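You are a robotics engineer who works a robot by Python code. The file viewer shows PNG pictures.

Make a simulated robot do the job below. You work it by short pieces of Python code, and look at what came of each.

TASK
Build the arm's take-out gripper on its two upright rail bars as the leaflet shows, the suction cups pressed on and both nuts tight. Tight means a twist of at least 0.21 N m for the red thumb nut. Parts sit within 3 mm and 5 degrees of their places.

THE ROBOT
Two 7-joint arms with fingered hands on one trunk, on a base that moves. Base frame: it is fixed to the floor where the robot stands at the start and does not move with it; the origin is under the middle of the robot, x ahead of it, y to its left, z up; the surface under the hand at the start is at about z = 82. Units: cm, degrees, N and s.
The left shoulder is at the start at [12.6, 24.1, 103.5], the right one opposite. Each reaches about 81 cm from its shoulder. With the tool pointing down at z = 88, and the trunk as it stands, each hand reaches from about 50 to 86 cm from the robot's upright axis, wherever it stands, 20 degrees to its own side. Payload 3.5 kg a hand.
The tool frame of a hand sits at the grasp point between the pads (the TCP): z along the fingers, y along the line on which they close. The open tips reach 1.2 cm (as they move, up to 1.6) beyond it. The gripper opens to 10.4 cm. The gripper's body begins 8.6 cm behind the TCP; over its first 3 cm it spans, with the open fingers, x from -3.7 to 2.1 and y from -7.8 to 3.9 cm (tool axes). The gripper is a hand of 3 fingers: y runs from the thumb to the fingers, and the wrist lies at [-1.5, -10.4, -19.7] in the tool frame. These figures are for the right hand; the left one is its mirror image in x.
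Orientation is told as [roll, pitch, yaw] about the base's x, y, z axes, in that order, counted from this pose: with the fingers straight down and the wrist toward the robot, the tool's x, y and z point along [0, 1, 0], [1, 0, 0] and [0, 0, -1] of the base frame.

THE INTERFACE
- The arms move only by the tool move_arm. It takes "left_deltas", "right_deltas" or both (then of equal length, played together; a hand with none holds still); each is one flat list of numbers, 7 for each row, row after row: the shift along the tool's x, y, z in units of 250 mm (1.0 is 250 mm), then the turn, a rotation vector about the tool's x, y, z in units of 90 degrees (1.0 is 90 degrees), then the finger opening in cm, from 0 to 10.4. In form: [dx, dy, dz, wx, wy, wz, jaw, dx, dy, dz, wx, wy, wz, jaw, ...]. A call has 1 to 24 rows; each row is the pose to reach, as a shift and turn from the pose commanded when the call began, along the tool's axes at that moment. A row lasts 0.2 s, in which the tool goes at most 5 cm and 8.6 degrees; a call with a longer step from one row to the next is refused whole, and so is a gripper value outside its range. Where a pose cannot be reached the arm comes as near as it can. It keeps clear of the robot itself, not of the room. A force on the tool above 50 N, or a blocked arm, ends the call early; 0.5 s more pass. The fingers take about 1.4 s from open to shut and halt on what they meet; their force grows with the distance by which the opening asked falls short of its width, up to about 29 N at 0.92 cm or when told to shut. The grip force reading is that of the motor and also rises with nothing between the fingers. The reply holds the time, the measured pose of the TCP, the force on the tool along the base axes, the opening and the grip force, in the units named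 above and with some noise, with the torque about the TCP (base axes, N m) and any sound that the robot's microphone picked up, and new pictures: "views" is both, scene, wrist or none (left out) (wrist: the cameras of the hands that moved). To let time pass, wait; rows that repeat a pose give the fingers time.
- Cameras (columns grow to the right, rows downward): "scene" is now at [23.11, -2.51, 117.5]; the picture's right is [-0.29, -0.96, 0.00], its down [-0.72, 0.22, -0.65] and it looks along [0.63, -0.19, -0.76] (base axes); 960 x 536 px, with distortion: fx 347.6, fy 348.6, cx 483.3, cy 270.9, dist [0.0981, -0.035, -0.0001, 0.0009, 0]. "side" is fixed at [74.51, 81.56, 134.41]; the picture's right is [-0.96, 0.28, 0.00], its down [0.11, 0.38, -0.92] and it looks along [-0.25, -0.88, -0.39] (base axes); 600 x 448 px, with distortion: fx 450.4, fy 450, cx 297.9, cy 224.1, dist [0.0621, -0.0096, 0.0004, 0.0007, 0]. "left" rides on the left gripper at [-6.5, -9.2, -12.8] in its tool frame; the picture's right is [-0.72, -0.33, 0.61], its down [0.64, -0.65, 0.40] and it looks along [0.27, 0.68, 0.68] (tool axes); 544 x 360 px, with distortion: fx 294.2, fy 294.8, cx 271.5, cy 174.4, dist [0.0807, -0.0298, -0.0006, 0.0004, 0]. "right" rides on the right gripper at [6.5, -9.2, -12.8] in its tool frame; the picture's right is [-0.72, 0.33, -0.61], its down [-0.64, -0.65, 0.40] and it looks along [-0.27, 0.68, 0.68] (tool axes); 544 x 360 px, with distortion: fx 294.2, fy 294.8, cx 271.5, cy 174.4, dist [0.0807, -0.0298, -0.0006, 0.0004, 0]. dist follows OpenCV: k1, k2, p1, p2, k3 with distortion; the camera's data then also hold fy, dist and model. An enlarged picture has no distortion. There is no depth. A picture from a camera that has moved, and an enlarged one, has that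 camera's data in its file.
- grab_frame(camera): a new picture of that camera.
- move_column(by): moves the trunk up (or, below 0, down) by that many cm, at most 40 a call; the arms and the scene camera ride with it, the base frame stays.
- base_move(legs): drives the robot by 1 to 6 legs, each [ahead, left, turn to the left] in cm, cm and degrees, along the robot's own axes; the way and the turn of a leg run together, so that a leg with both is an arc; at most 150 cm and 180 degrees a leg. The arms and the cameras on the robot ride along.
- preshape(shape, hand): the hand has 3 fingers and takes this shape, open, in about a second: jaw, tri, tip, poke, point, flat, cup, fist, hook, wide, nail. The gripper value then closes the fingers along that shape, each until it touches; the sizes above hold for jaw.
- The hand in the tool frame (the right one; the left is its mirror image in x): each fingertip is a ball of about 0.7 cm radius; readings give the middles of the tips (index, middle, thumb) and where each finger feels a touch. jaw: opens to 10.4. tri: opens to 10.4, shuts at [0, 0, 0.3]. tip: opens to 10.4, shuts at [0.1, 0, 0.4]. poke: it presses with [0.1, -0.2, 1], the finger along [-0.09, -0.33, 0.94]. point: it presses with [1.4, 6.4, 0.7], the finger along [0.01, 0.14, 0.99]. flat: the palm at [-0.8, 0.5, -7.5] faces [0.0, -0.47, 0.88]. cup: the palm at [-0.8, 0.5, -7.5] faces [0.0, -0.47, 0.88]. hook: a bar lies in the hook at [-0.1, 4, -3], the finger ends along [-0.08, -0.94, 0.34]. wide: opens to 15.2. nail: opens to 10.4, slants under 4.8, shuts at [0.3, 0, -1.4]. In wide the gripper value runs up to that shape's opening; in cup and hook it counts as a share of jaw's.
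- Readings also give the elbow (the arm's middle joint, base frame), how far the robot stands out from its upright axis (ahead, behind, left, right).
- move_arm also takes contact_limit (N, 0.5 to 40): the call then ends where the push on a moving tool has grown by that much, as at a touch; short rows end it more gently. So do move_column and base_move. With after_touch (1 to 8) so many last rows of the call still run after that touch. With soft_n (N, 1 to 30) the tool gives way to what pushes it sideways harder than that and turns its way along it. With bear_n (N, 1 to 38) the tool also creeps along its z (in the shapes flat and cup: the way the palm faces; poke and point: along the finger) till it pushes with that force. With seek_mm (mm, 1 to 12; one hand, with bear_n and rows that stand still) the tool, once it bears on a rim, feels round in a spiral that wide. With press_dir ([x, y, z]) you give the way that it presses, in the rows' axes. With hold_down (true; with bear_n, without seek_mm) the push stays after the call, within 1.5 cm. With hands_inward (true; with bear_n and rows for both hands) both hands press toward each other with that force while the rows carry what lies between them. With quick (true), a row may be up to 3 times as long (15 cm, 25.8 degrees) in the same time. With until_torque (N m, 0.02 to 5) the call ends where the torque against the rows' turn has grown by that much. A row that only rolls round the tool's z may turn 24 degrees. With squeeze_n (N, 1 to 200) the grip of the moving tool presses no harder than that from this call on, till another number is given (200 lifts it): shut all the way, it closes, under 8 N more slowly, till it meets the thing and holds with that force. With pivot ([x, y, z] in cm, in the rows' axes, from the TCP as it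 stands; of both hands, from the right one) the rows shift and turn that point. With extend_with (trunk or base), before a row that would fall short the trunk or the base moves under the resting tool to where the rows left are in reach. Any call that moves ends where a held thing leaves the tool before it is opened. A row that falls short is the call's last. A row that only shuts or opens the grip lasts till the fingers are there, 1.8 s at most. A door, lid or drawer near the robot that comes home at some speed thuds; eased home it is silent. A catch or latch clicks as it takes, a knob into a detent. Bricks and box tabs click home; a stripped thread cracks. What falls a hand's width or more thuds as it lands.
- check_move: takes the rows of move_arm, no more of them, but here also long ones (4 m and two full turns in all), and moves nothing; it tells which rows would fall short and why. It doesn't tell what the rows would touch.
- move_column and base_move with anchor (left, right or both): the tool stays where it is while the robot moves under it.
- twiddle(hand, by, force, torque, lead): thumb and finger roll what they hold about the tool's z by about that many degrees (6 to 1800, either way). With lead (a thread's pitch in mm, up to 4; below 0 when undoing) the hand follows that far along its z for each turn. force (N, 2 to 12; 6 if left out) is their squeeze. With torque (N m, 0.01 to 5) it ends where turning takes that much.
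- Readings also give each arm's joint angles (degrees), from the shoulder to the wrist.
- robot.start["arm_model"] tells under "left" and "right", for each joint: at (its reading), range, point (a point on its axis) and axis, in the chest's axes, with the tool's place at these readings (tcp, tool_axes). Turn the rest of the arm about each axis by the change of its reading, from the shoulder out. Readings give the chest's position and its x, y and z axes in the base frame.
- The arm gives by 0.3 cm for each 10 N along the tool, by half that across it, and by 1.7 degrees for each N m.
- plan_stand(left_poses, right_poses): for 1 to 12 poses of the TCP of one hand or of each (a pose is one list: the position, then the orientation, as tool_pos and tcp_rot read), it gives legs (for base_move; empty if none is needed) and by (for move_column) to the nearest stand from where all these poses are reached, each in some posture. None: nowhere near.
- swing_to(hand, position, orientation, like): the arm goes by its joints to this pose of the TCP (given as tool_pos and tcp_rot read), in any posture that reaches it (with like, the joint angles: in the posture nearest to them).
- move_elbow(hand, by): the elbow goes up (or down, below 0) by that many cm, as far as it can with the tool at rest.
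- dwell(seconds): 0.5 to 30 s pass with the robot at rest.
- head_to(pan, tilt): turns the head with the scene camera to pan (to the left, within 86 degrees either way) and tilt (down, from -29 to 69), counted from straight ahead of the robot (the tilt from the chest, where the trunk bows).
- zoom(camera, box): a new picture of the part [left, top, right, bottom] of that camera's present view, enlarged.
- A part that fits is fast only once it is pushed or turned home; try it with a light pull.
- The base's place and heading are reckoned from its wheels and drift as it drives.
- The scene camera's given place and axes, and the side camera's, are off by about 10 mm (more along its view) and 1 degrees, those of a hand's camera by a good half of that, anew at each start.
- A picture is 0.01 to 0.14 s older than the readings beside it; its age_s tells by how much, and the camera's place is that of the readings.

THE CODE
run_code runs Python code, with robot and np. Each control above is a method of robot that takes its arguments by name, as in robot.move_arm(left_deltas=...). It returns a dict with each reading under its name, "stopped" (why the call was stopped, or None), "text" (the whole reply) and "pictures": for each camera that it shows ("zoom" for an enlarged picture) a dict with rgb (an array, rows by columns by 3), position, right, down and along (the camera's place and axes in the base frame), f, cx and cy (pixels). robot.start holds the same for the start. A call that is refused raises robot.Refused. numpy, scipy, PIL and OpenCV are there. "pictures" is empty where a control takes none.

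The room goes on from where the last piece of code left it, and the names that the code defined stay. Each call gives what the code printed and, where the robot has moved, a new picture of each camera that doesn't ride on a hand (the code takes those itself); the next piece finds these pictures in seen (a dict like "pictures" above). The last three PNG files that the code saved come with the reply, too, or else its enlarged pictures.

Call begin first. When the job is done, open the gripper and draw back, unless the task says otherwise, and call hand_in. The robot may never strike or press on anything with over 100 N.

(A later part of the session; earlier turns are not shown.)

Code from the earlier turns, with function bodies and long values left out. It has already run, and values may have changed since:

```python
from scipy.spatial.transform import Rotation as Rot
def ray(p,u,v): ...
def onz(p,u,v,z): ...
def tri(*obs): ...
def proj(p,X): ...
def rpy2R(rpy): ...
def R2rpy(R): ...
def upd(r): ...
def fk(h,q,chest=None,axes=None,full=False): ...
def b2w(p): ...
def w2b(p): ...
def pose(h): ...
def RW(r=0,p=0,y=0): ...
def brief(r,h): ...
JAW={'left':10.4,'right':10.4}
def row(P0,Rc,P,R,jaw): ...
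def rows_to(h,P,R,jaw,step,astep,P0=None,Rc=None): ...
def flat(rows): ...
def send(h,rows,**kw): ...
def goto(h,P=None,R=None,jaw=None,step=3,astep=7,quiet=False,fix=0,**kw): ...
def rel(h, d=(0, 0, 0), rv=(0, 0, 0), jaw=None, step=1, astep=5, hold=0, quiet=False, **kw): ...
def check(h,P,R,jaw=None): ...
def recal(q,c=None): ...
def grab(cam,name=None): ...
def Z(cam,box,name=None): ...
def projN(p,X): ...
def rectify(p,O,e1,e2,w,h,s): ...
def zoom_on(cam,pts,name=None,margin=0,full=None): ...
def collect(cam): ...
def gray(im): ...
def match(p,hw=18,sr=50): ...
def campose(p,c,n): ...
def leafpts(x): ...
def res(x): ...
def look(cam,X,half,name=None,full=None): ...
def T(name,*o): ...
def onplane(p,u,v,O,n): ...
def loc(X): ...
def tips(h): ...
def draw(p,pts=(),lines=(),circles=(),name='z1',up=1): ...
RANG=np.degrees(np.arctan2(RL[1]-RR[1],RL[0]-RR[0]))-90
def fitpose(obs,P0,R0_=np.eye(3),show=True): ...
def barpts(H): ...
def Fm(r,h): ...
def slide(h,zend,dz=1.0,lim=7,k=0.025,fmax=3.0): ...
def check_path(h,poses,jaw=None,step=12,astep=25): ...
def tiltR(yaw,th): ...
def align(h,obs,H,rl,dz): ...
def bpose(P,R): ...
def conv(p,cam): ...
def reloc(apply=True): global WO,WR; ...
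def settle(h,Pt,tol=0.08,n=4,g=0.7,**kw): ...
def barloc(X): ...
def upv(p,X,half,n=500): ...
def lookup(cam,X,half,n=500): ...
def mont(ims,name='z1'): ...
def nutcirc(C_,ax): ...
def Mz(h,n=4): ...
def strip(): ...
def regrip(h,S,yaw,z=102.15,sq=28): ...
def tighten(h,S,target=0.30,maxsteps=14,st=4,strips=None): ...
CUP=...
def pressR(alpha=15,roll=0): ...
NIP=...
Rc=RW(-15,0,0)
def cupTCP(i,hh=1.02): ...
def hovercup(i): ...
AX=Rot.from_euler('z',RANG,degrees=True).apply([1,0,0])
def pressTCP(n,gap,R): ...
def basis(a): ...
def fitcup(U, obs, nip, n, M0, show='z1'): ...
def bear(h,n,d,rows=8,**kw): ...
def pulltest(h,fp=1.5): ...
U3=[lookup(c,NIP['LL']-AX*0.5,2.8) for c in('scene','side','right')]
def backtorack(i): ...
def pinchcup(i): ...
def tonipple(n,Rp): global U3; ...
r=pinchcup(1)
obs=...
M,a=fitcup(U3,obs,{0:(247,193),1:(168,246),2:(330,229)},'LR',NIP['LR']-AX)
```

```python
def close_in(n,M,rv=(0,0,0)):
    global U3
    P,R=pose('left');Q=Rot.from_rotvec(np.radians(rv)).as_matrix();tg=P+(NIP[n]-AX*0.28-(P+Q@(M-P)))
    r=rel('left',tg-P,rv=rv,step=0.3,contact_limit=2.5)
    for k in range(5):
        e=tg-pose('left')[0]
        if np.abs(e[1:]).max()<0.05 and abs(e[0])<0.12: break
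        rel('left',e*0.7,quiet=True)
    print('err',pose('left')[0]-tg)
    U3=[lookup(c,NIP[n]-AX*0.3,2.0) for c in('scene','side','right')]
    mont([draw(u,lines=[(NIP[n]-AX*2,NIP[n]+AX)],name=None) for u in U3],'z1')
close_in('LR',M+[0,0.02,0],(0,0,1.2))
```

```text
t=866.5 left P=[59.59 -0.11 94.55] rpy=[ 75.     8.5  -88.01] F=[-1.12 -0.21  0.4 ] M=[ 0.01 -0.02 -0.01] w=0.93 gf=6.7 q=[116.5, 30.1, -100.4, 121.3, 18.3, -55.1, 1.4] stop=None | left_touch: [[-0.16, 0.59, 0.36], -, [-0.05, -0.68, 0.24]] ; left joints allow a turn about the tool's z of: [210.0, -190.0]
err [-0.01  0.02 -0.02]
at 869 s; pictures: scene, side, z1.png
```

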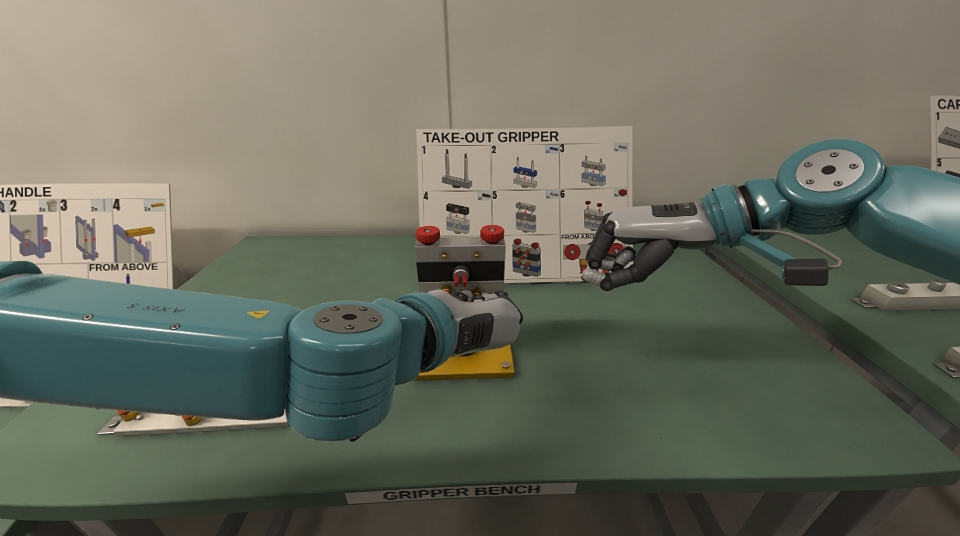

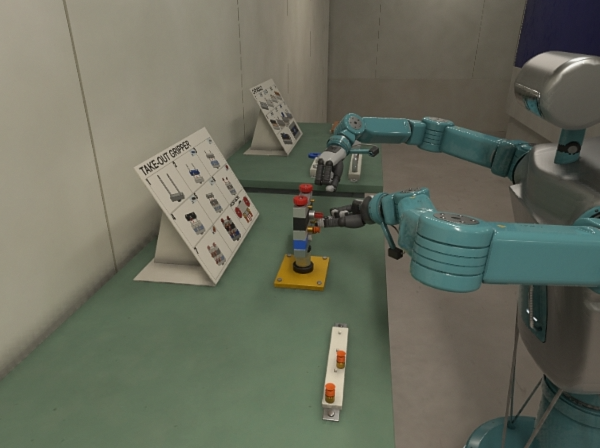

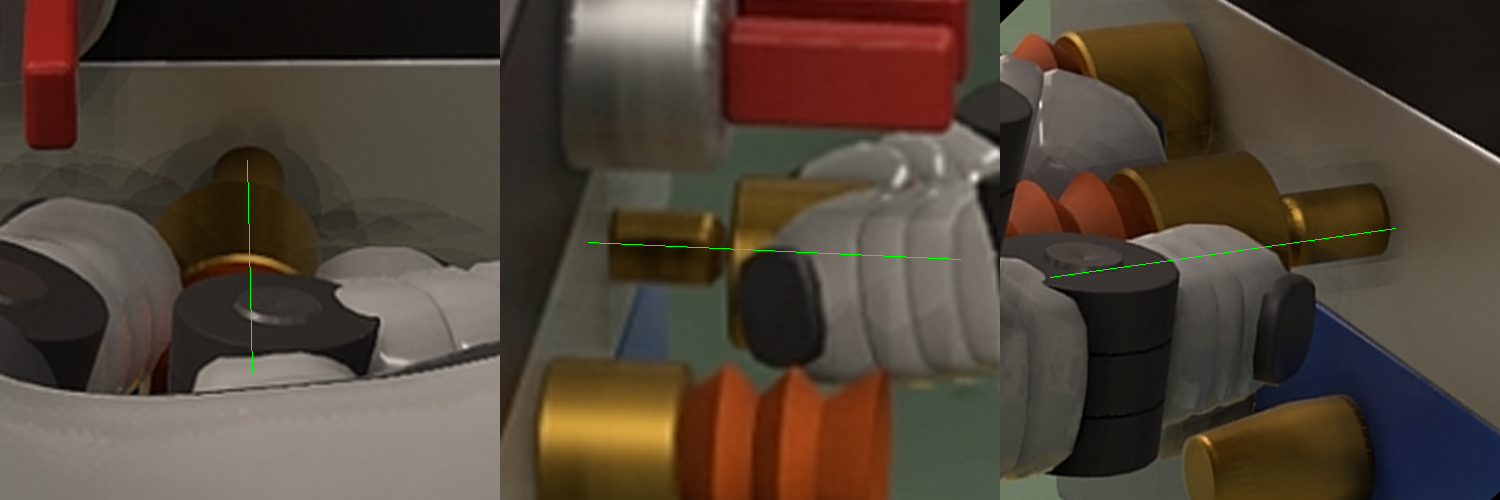

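```python
def pushon(n,d):
    global U3
    tg=pose('left')[0]+d
    for k in range(5):
        e=tg-pose('left')[0]
        if np.abs(e[1:]).max()<0.05: break
        rel('left',e*(1 if k==0 else 0.7),quiet=True)
    print('err',pose('left')[0]-tg)
    r=rel('left',AX*1.25,step=0.1,contact_limit=2.5,hold=2)
    print('went',pose('left')[0]-tg)
    U3=[lookup(c,NIP[n]-AX*0.3,2.0) for c in('scene','side','right')]
    mont([draw(u,lines=[(NIP[n]-AX*2,NIP[n]+AX)],name=None) for u in U3],'z1')
pushon('LR',np.array([0,-0.10,0.05]))
```

```text
err [ 0.06 -0.    0.02]
t=872.7 left P=[60.67 -0.14 94.5 ] rpy=[ 75.     8.5  -88.01] F=[-2.24  0.02 -1.8 ] M=[0.02 0.02 0.03] w=0.79 gf=7.0 q=[118.3, 29.6, -101.3, 119.2, 19.2, -53.2, 1.7] stop=stopped in row 13 (left hand): the force on the tool changed by as much as was asked; the commanded pose now lies on the row's line, as far along as the tool got | left_touch: [[0.09, 0.54, 0.4], -, [0.02, -0.76, 0.26]] ; left joints allow a turn about the tool's z of: [210.0, -190.0] ; heard: snap ; stopped in row 13 (left hand): the force on the tool changed by as much as was asked; the commanded pose now lies on the row's line, as far along as the tool got
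went [1.02 0.01 0.02]
at 873 s; pictures: scene, side, z1.png
```

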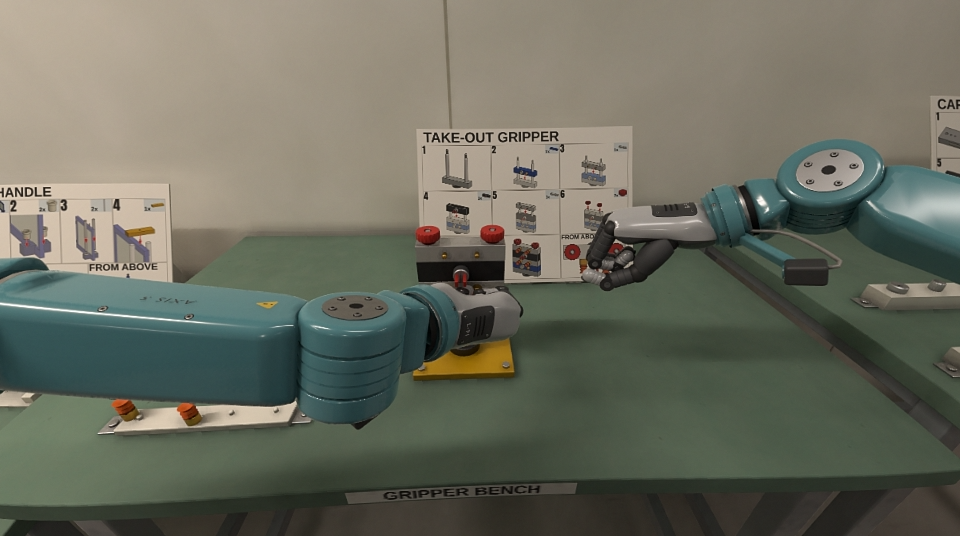

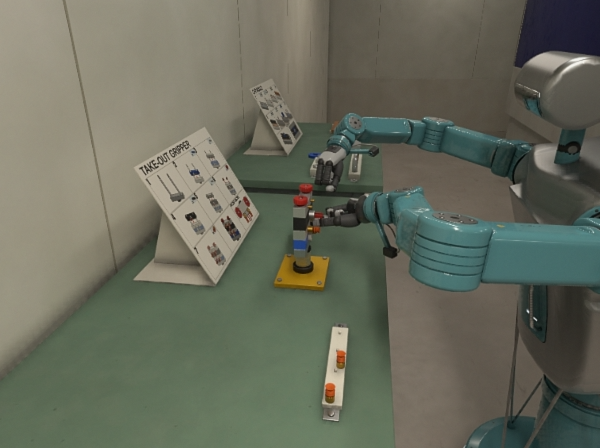

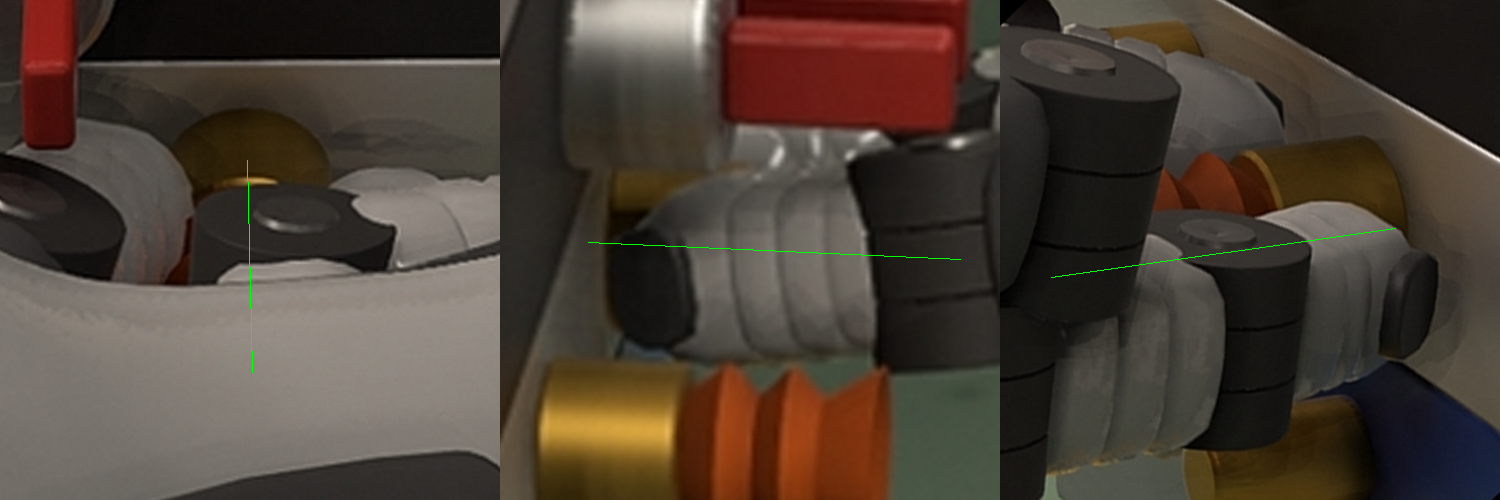

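```python
print(pose('left'),JAW)
```

```text
(array([60.67, -0.14, 94.5 ]), array([[ 0.26,  0.03,  0.96],
       [-0.13, -0.99,  0.07],
       [ 0.96, -0.15, -0.26]])) {'left': 0.0, 'right': 4.0}
at 873 s; pictures: none, as the robot has not moved
```

```python
r=bear('left',6,AX,squeeze_n=12)
pulltest('left')
U3=[lookup(c,NIP['LR']-AX*0.3,2.5) for c in('scene','side','right')]
mont([u['rgb'] for u in U3],'z1')
```

```text
t=874.5 left P=[60.72 -0.15 94.42] rpy=[ 74.8    8.5  -88.21] F=[-6.42  2.42 -0.2 ] M=[ 0.   -0.01  0.03] w=0.79 gf=12.1 q=[118.2, 29.5, -101.3, 118.8, 19.3, -52.8, 1.5] stop=None | left_mean force: [-3.28, 3.61, -1.02] ; left_touch: [[-0.03, 0.55, 0.29], -, [0.06, -0.87, 0.4]] ; right_mean force: [-0.03, 0.0, -0.25] ; left joints allow a turn about the tool's z of: [210.0, -190.0]
[60.72 -0.15 94.42] [-6.42  1.84 -0.82]
[60.7  -0.13 94.42] [-3.23  1.35 -0.73]
[60.79 -0.22 94.43] [-0.91  1.57  0.32]
[60.76 -0.2  94.43] [1.45 0.36 0.18]
[60.76 -0.19 94.44] [2.   0.65 0.8 ]
at 879 s; pictures: scene, side, z1.png
```

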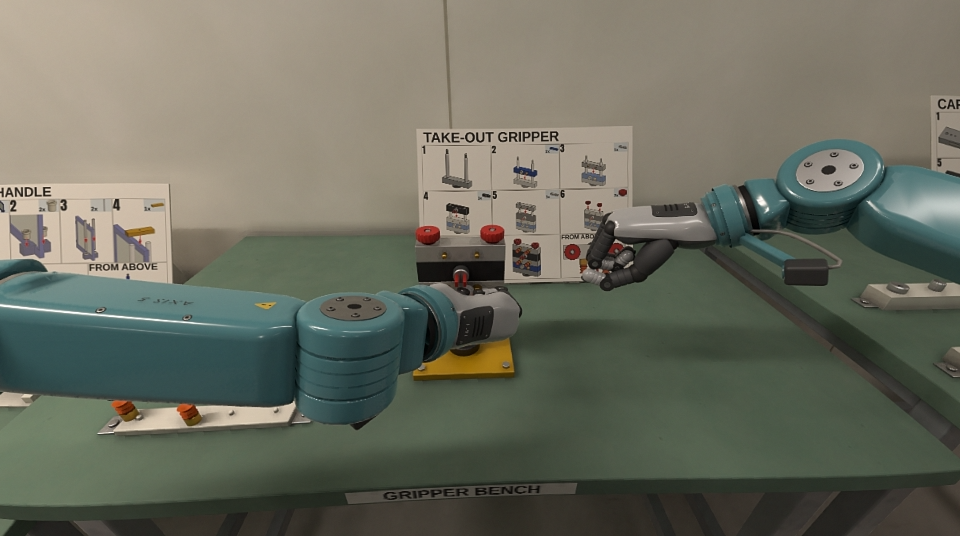

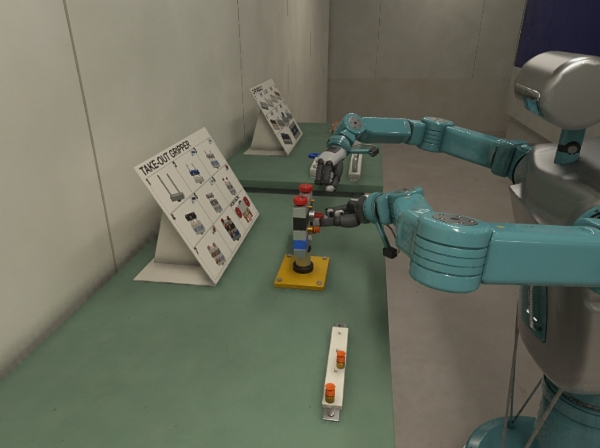

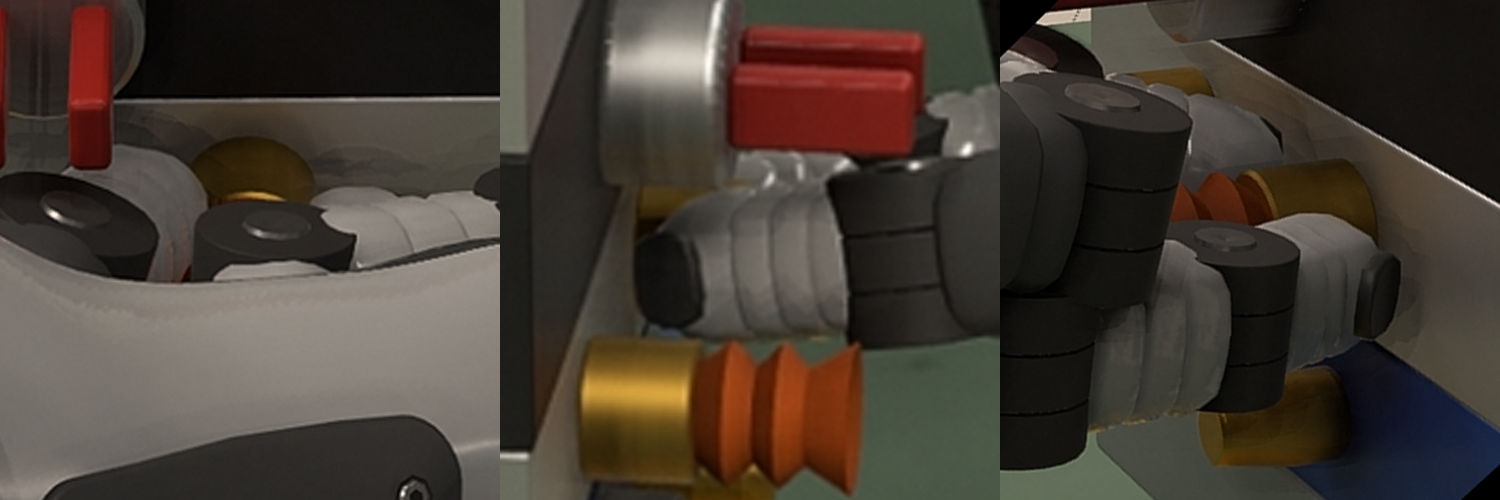

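```python
r=rel('left',AX*0.03,jaw=1.9,hold=2)
print(tips('left'))
r=rel('left',-AX*4,step=0.6,contact_limit=3)
U3=[lookup(c,NIP['LR']-AX*1+[0,2,0],4) for c in('scene','side','right')]
mont([u['rgb'] for u in U3],'z1')
```

```text
t=881.1 left P=[60.64 -0.17 94.53] rpy=[ 74.9    8.4  -88.01] F=[-0.5  -0.58 -0.7 ] M=[-0.02 -0.03  0.02] w=2.1 gf=0.1 q=[118.1, 29.8, -101.2, 119.5, 19.0, -53.3, 1.6] stop=None | left_mean force: [-0.1, 0.08, -0.41] ; right_mean force: [-0.04, 0.04, 0.18] ; left joints allow a turn about the tool's z of: [210.0, -190.0]
[[61.06 -1.86 94.15]
 [56.17 -0.11 96.69]
 [60.83  1.69 94.72]]
t=883.1 left P=[56.68 -0.22 94.69] rpy=[ 74.9    8.4  -88.01] F=[0.5  0.58 1.1 ] M=[-0.01  0.03  0.02] w=2.1 gf=0.1 q=[117.8, 30.2, -100.0, 127.7, 18.4, -61.1, 3.4] stop=None | left joints allow a turn about the tool's z of: [190.0, -190.0]
at 883 s; pictures: scene, side, z1.png
```

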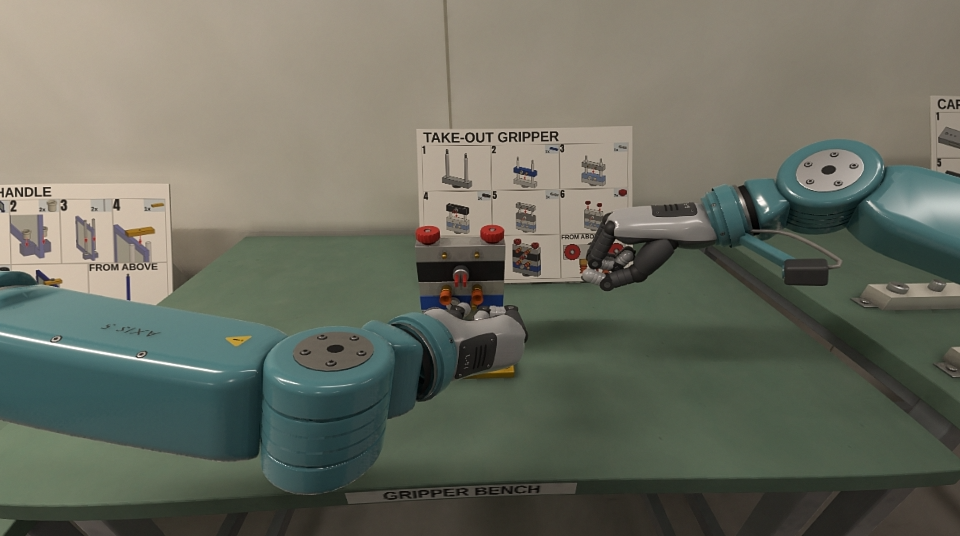

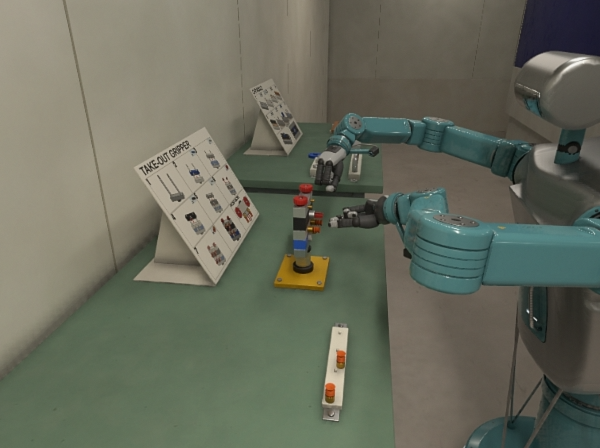

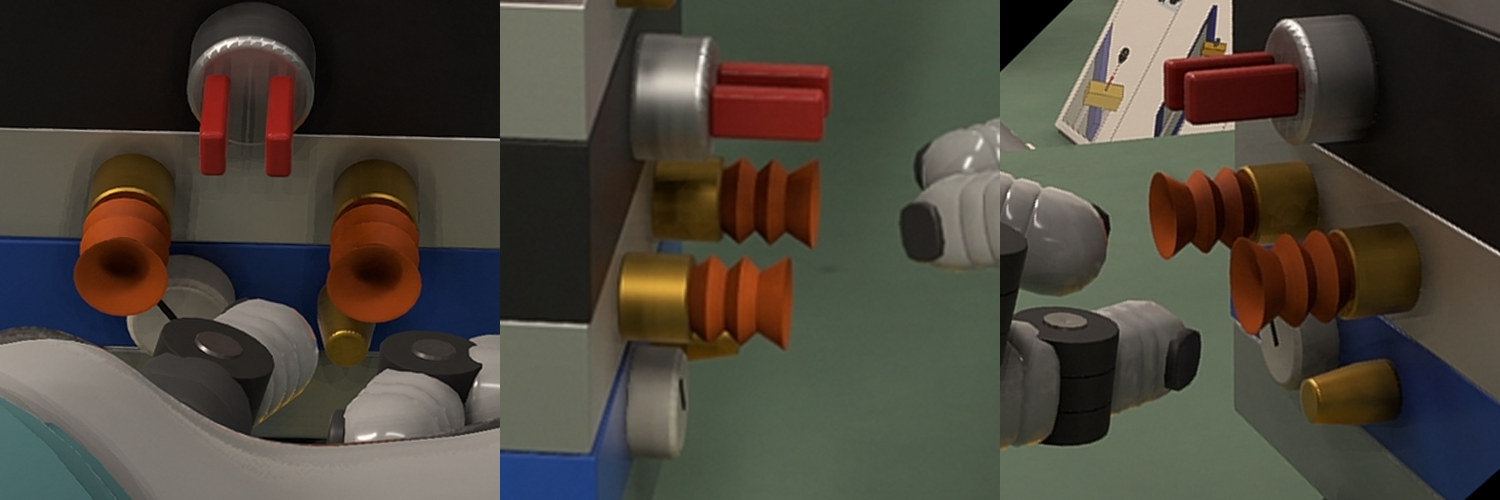

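```python
backtorack(2)
```

```text
settle 0 [ 0.1   0.02 -0.04]
t=894.8 left P=[52.13 33.   84.48] rpy=[-15.     0.4   -0.11] F=[ 0.36 -0.27  0.  ] M=[-0.05 -0.01  0.02] w=2.44 gf=0.2 q=[106.2, 83.3, -87.3, 118.0, 78.0, -53.6, 43.9] stop=None | left joints allow a turn about the tool's z of: [190.0, -160.0]
settle 3 [0.02 0.06 0.01]
[[ 2.16  0.02 -1.61]
 [-0.33  2.26  3.15]
 [-2.09  0.09 -1.55]]
at 897 s; pictures: scene, side, z1.png
```

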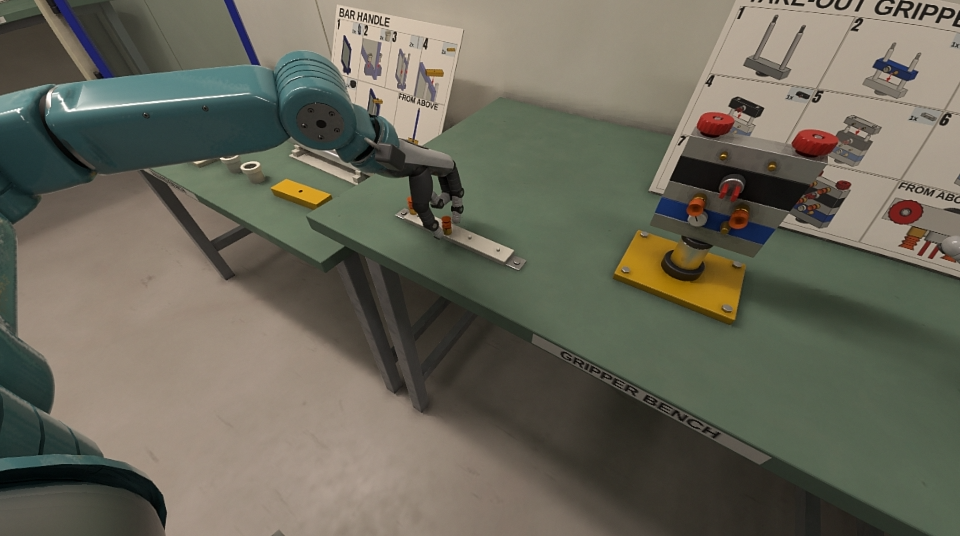

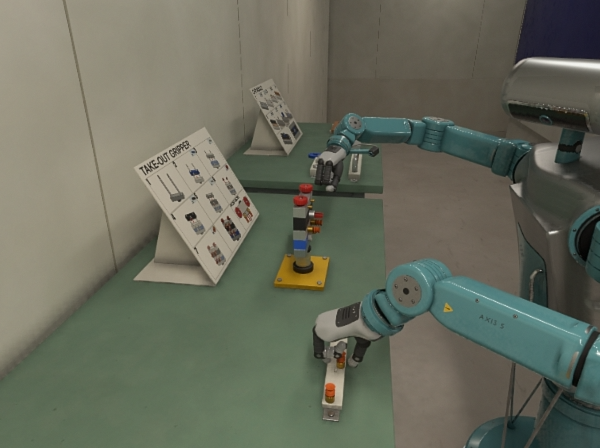

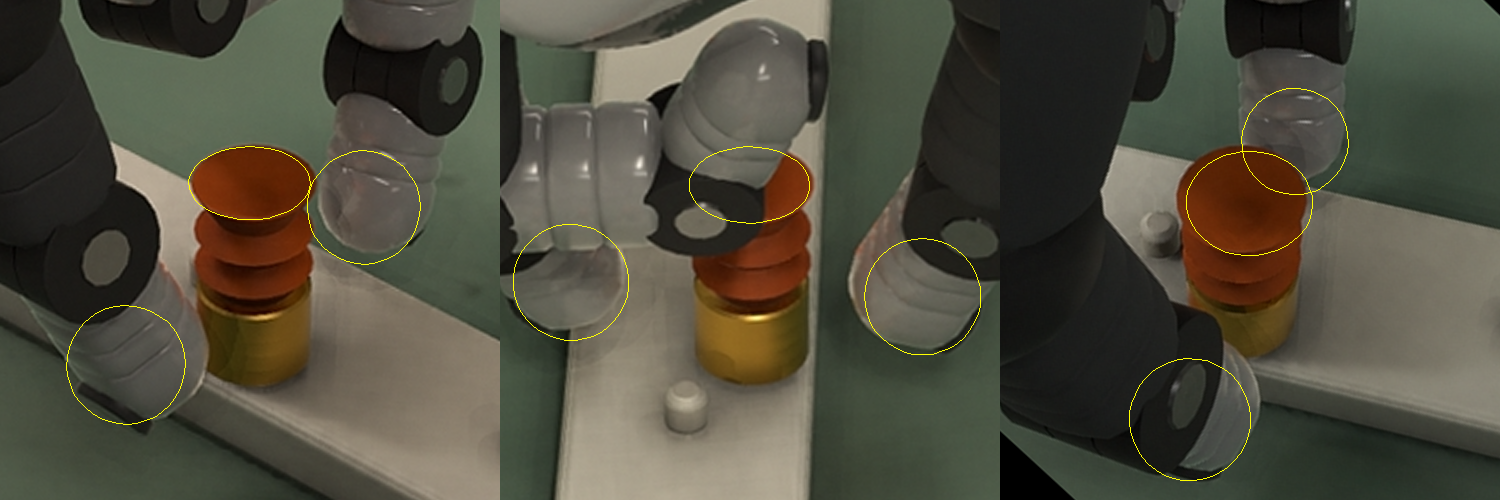

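```python
r=pinchcup(2)
```

```text
err [ 0.02  0.05 -0.01]
t=899.5 left P=[51.98 33.09 84.45] rpy=[-15.     0.4   -0.11] F=[0.36 0.4  0.4 ] M=[-0.01 -0.03  0.01] w=1.04 gf=6.7 q=[106.0, 83.4, -87.2, 118.1, 78.1, -53.5, 43.8] stop=None | left_mean force: [0.01, -0.03, -0.01] ; left_touch: [[-0.06, 0.71, 0.27], -, [0.01, -0.72, 0.29]] ; right_mean force: [-0.02, -0.03, -0.12] ; left joints allow a turn about the tool's z of: [190.0, -160.0]
t=902.2 left P=[51.88 33.14 88.24] rpy=[-15.     0.4   -0.01] F=[-0.05 -0.8  -1.  ] M=[ 0.01 -0.04 -0.02] w=1.04 gf=7.0 q=[109.1, 83.2, -83.2, 117.5, 82.5, -59.5, 42.3] stop=None | left_mean force: [0.03, -0.37, -0.58] ; left_touch: [[-0.06, 0.64, 0.18], -, [-0.06, -0.64, 0.31]] ; right_mean force: [0.04, -0.19, 0.22] ; left joints allow a turn about the tool's z of: [180.0, -160.0]
at 902 s; pictures: scene, side, z3.png
```

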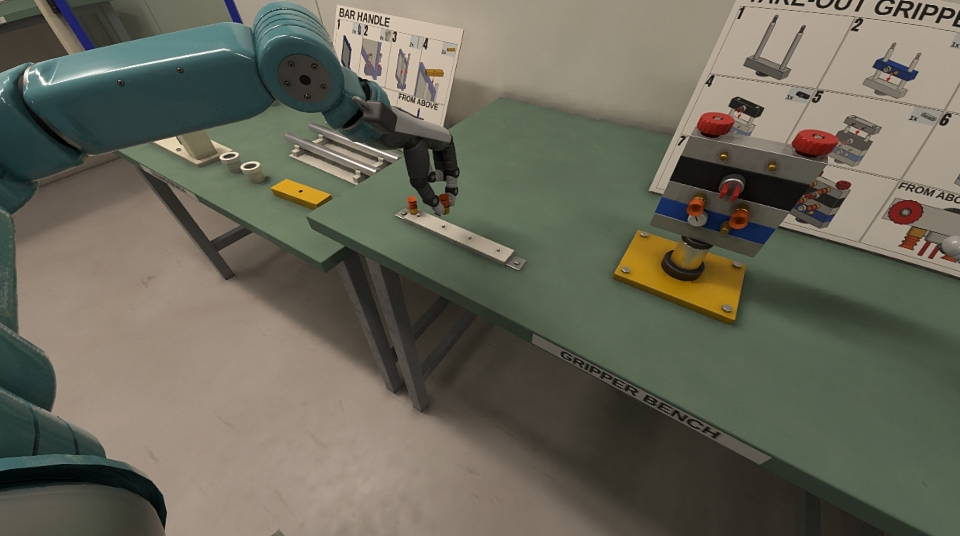

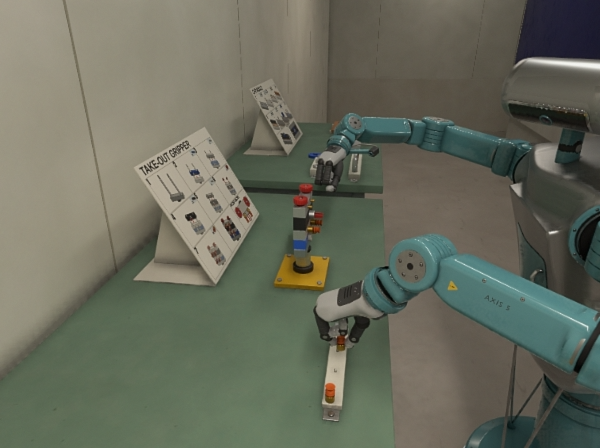

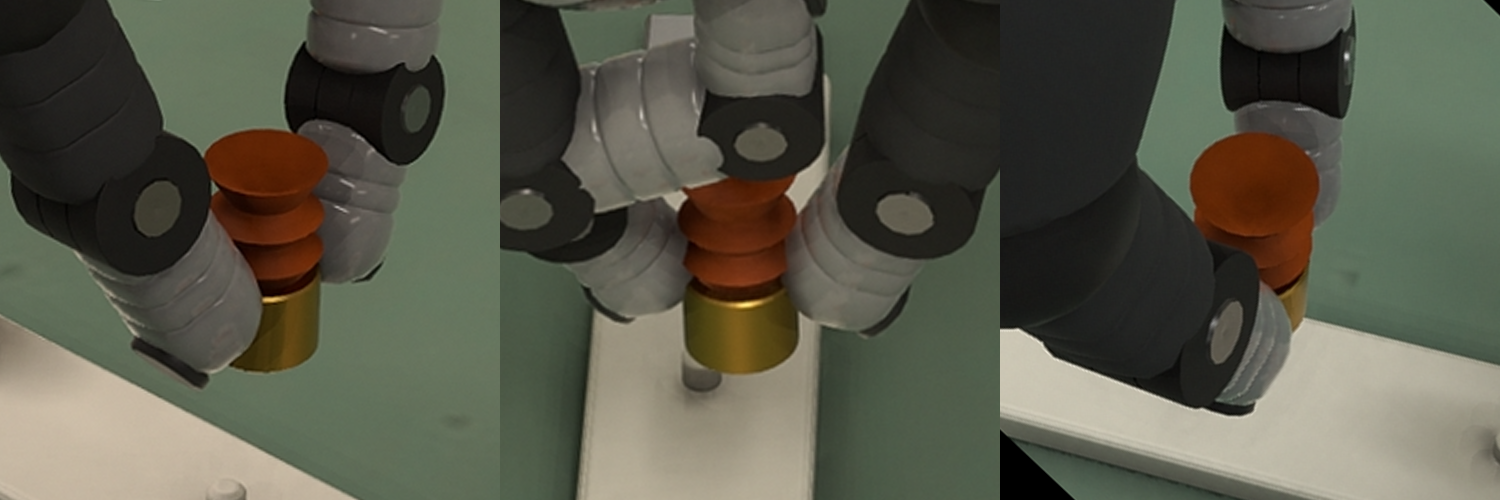

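```python
print(pose('right')[0])
r=rel('right',(0,0,5),step=1.5)
Rp=pressR(15,0)
tonipple('UL',Rp)
```

```text
[ 61.01 -14.93  95.26]
t=903.4 right P=[ 60.95 -14.99 100.26] rpy=[  0.   -24.9   69.79] F=[-0.45 -0.44 -0.1 ] M=[ 0.01 -0.    0.03] w=0.02 gf=0.0 q=[119.2, 47.8, -86.6, 81.7, 135.4, -53.4, -44.5] stop=None | left_touch: [[0.03, 0.69, 0.29], -, [0.02, -0.67, 0.33]] ; right joints allow a turn about the tool's z of: [200.0, -60.0]
t=914.0 left P=[58.83  4.12 99.5 ] rpy=[ 75.2    0.3  -89.21] F=[-0.44  0.67 -0.1 ] M=[-0.   -0.04  0.03] w=1.04 gf=7.0 q=[121.8, 42.2, -98.0, 127.9, 20.3, -47.6, 5.0] stop=None | left_touch: [[-0.04, 0.7, 0.28], -, [0.0, -0.62, 0.32]] ; left joints allow a turn about the tool's z of: [240.0, -190.0]
at 915 s; pictures: scene, side, z1.png, z2.png
```

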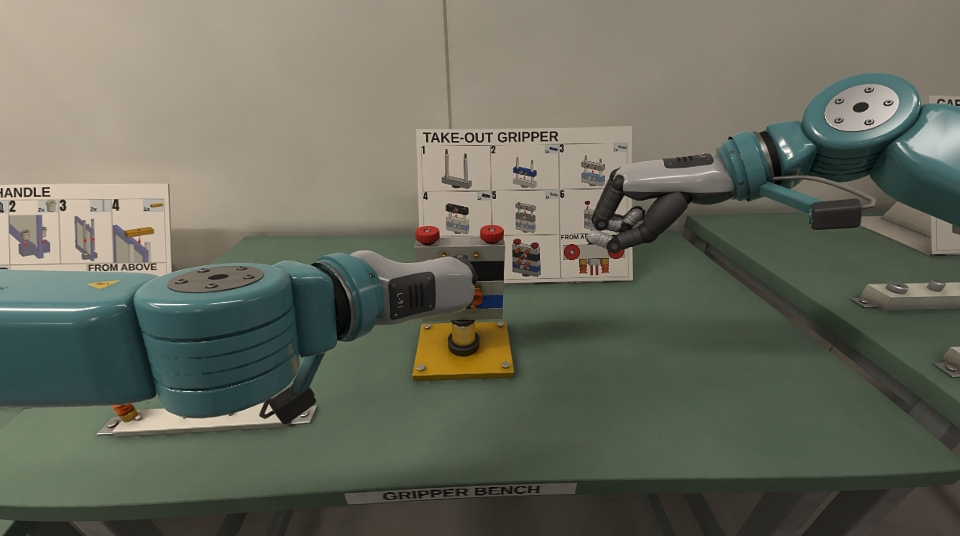

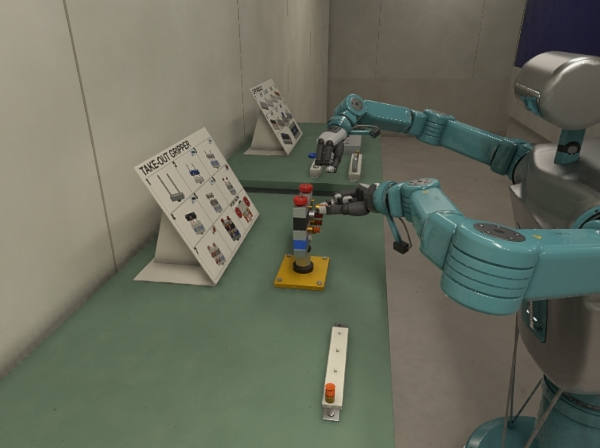

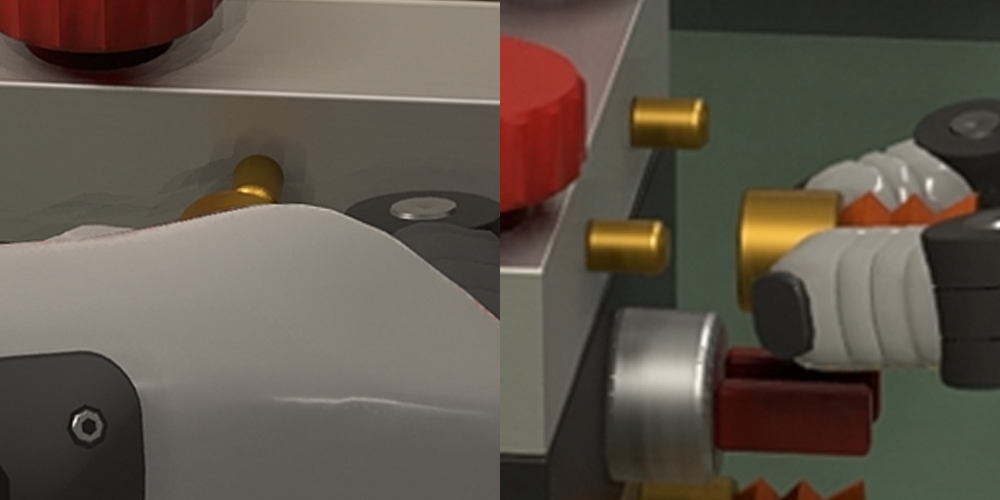

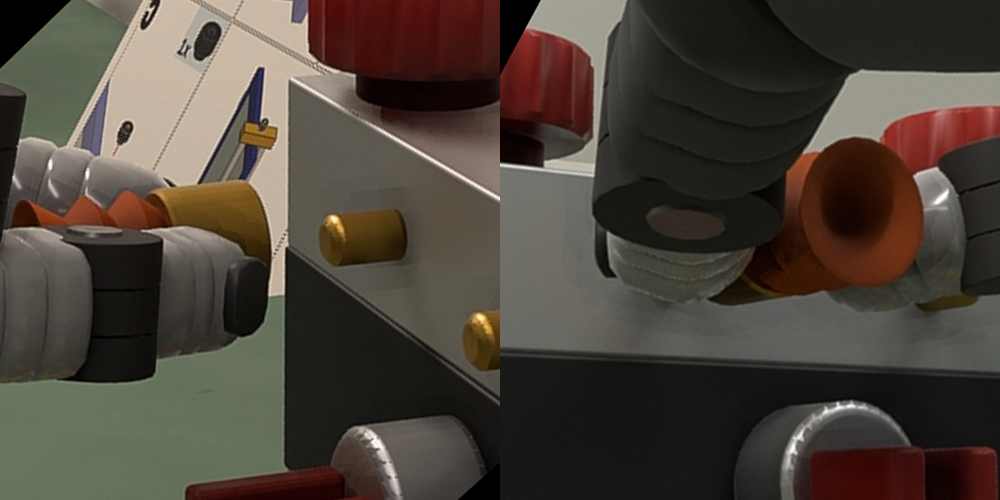

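```python
print([projN(u,NIP['UL']).round(0) for u in U3])
obs=[(0,'mouth',183,217),(0,'mouth',205,200),(0,'mouth',235,193),
     (1,'tan',255,189),(1,'tan',333,191),(1,'mouth',237,250),(1,'mouth',240,300),
     (2,'tan',168,191),(2,'tan',238,181),(2,'mouth',270,235),(2,'mouth',262,200),
     (3,'lipc',362,212)]
M,a=fitcup(U3,obs,{0:(255,200),1:(168,247),2:(330,240)},'UL',NIP['UL']-AX)
```

```text
[array([257., 208.]), array([161., 246.]), array([333., 241.]), array([206., 261.])]
view offsets [array([-2.5, -7.6]), array([7.1, 1.2]), array([-2.6, -1.1]), array([0., 0.])]
mouth-nip [-0.9   0.03  0.01] pitch,yaw 0.8103938136750322 -2.715446888995559 res [ 0.05  0.05  0.1   0.02  0.03  0.03  0.01 -0.    0.06  0.01  0.01  0.01
 -0.01  0.   -0.01]
at 915 s; pictures: z1.png
```

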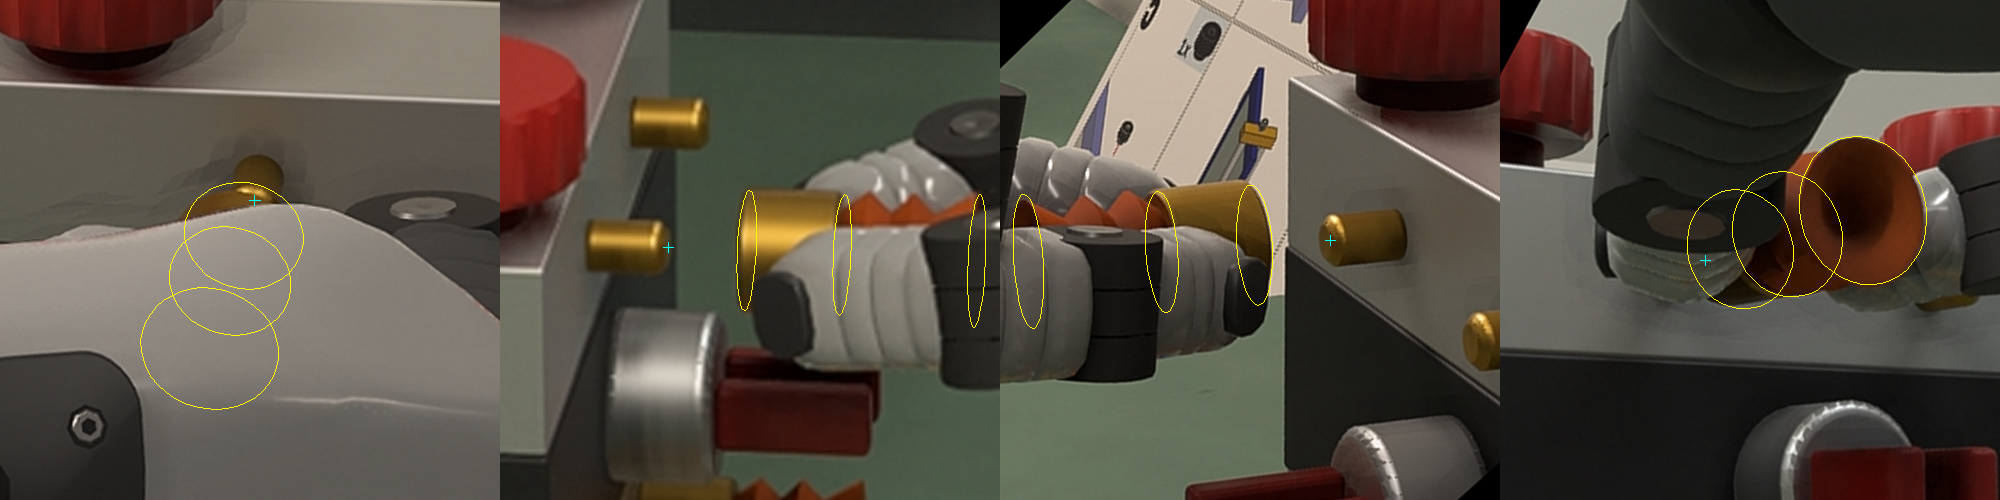

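```python
M,a=fitcup(U3,obs,{0:(255,208),1:(168,247),2:(330,240)},'UL',NIP['UL']-AX,show='z2')
yaw=np.degrees(np.arctan2(a[1],a[0]))-RANG
print(yaw)
close_in('UL',M,(0,0,-yaw*0.7))
```

```text
view offsets [array([-2.5,  0.4]), array([7.1, 1.2]), array([-2.6, -1.1]), array([0., 0.])]
mouth-nip [-0.88  0.07  0.04] pitch,yaw -0.05152330062575444 -1.7113852751794618 res [ 0.03  0.02  0.04  0.01  0.03  0.02  0.   -0.02  0.02  0.    0.    0.01
 -0.   -0.   -0.  ]
-1.7113852751794618
t=916.5 left P=[59.42  3.97 99.42] rpy=[ 75.4    0.2  -87.81] F=[ 0.09  0.49 -0.5 ] M=[-0.    0.01  0.03] w=1.11 gf=6.7 q=[121.6, 40.8, -97.7, 126.6, 20.3, -49.2, 5.3] stop=None | left_touch: [[-0.03, 0.77, 0.31], -, [0.02, -0.7, 0.26]] ; left joints allow a turn about the tool's z of: [240.0, -190.0]
err [ 0.25 -0.02  0.11]
at 919 s; pictures: scene, side, z2.png, z1.png
```

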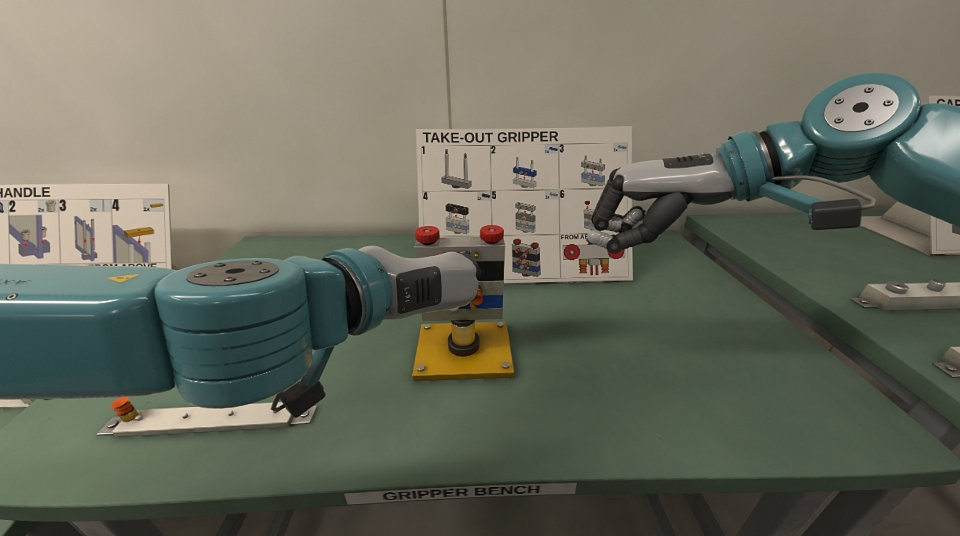

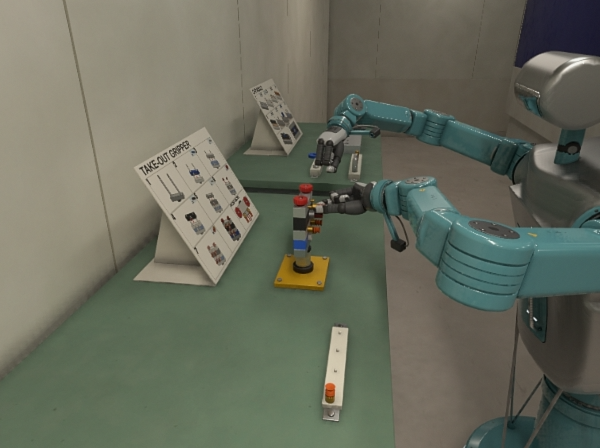

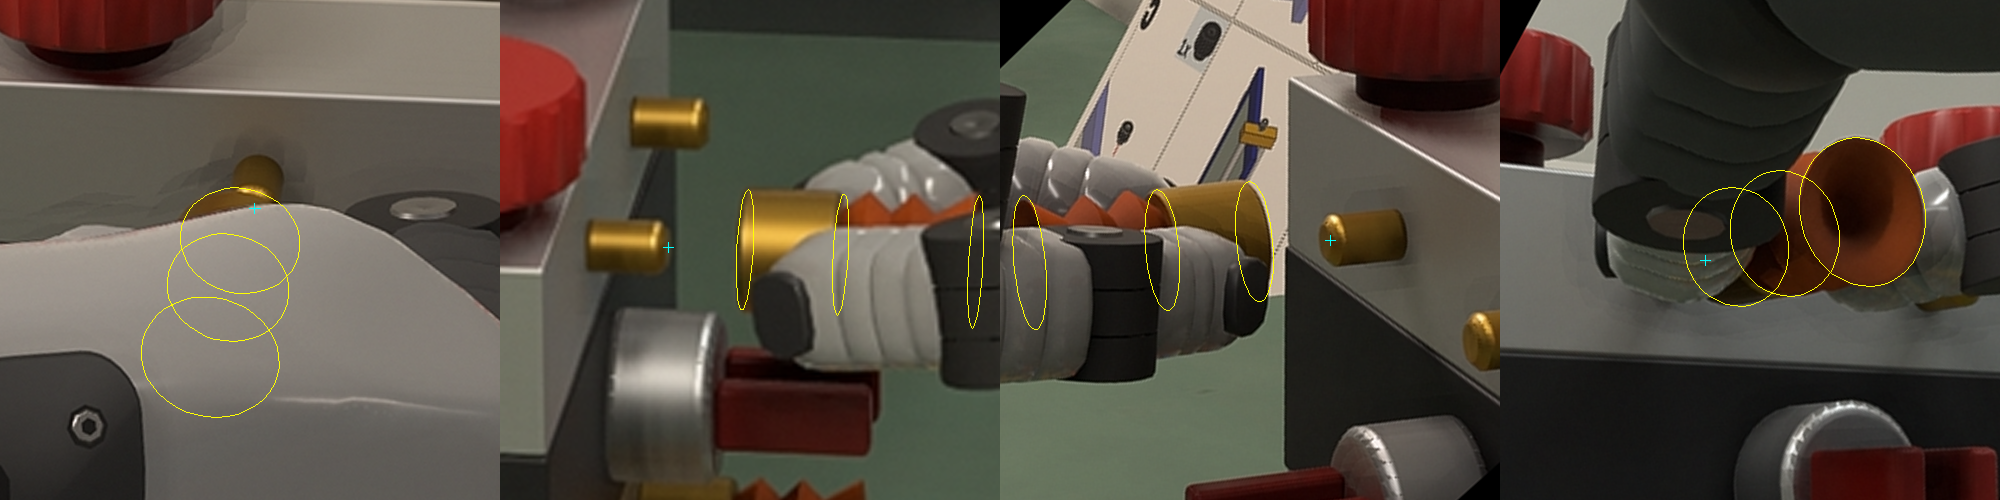

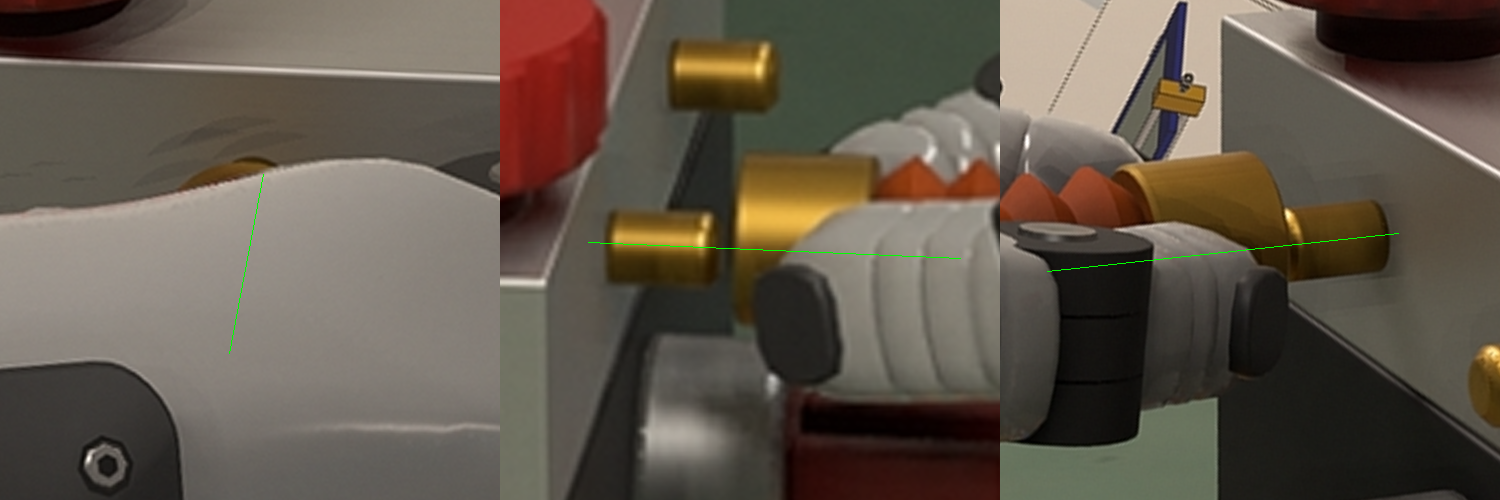

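```python
pushon('UL',np.array([-0.1,0,-0.08]))
```

```text
err [ 0.02 -0.   -0.07]
t=925.0 left P=[60.66  4.13 99.52] rpy=[ 75.3    0.2  -87.81] F=[-0.4   0.36 -0.3 ] M=[ 0.   -0.01 -0.04] w=1.33 gf=3.4 q=[120.9, 40.5, -97.6, 124.0, 20.4, -47.0, 4.3] stop=None | left_mean force: [-1.27, 0.65, 0.31] ; left_touch: [[0.06, 0.72, 0.25], -, [0.06, -0.7, 0.21]] ; right_mean force: [-0.05, 0.29, 0.05] ; left joints allow a turn about the tool's z of: [230.0, -190.0]
went [ 1.09  0.15 -0.01]
at 925 s; pictures: scene, side, z1.png
```

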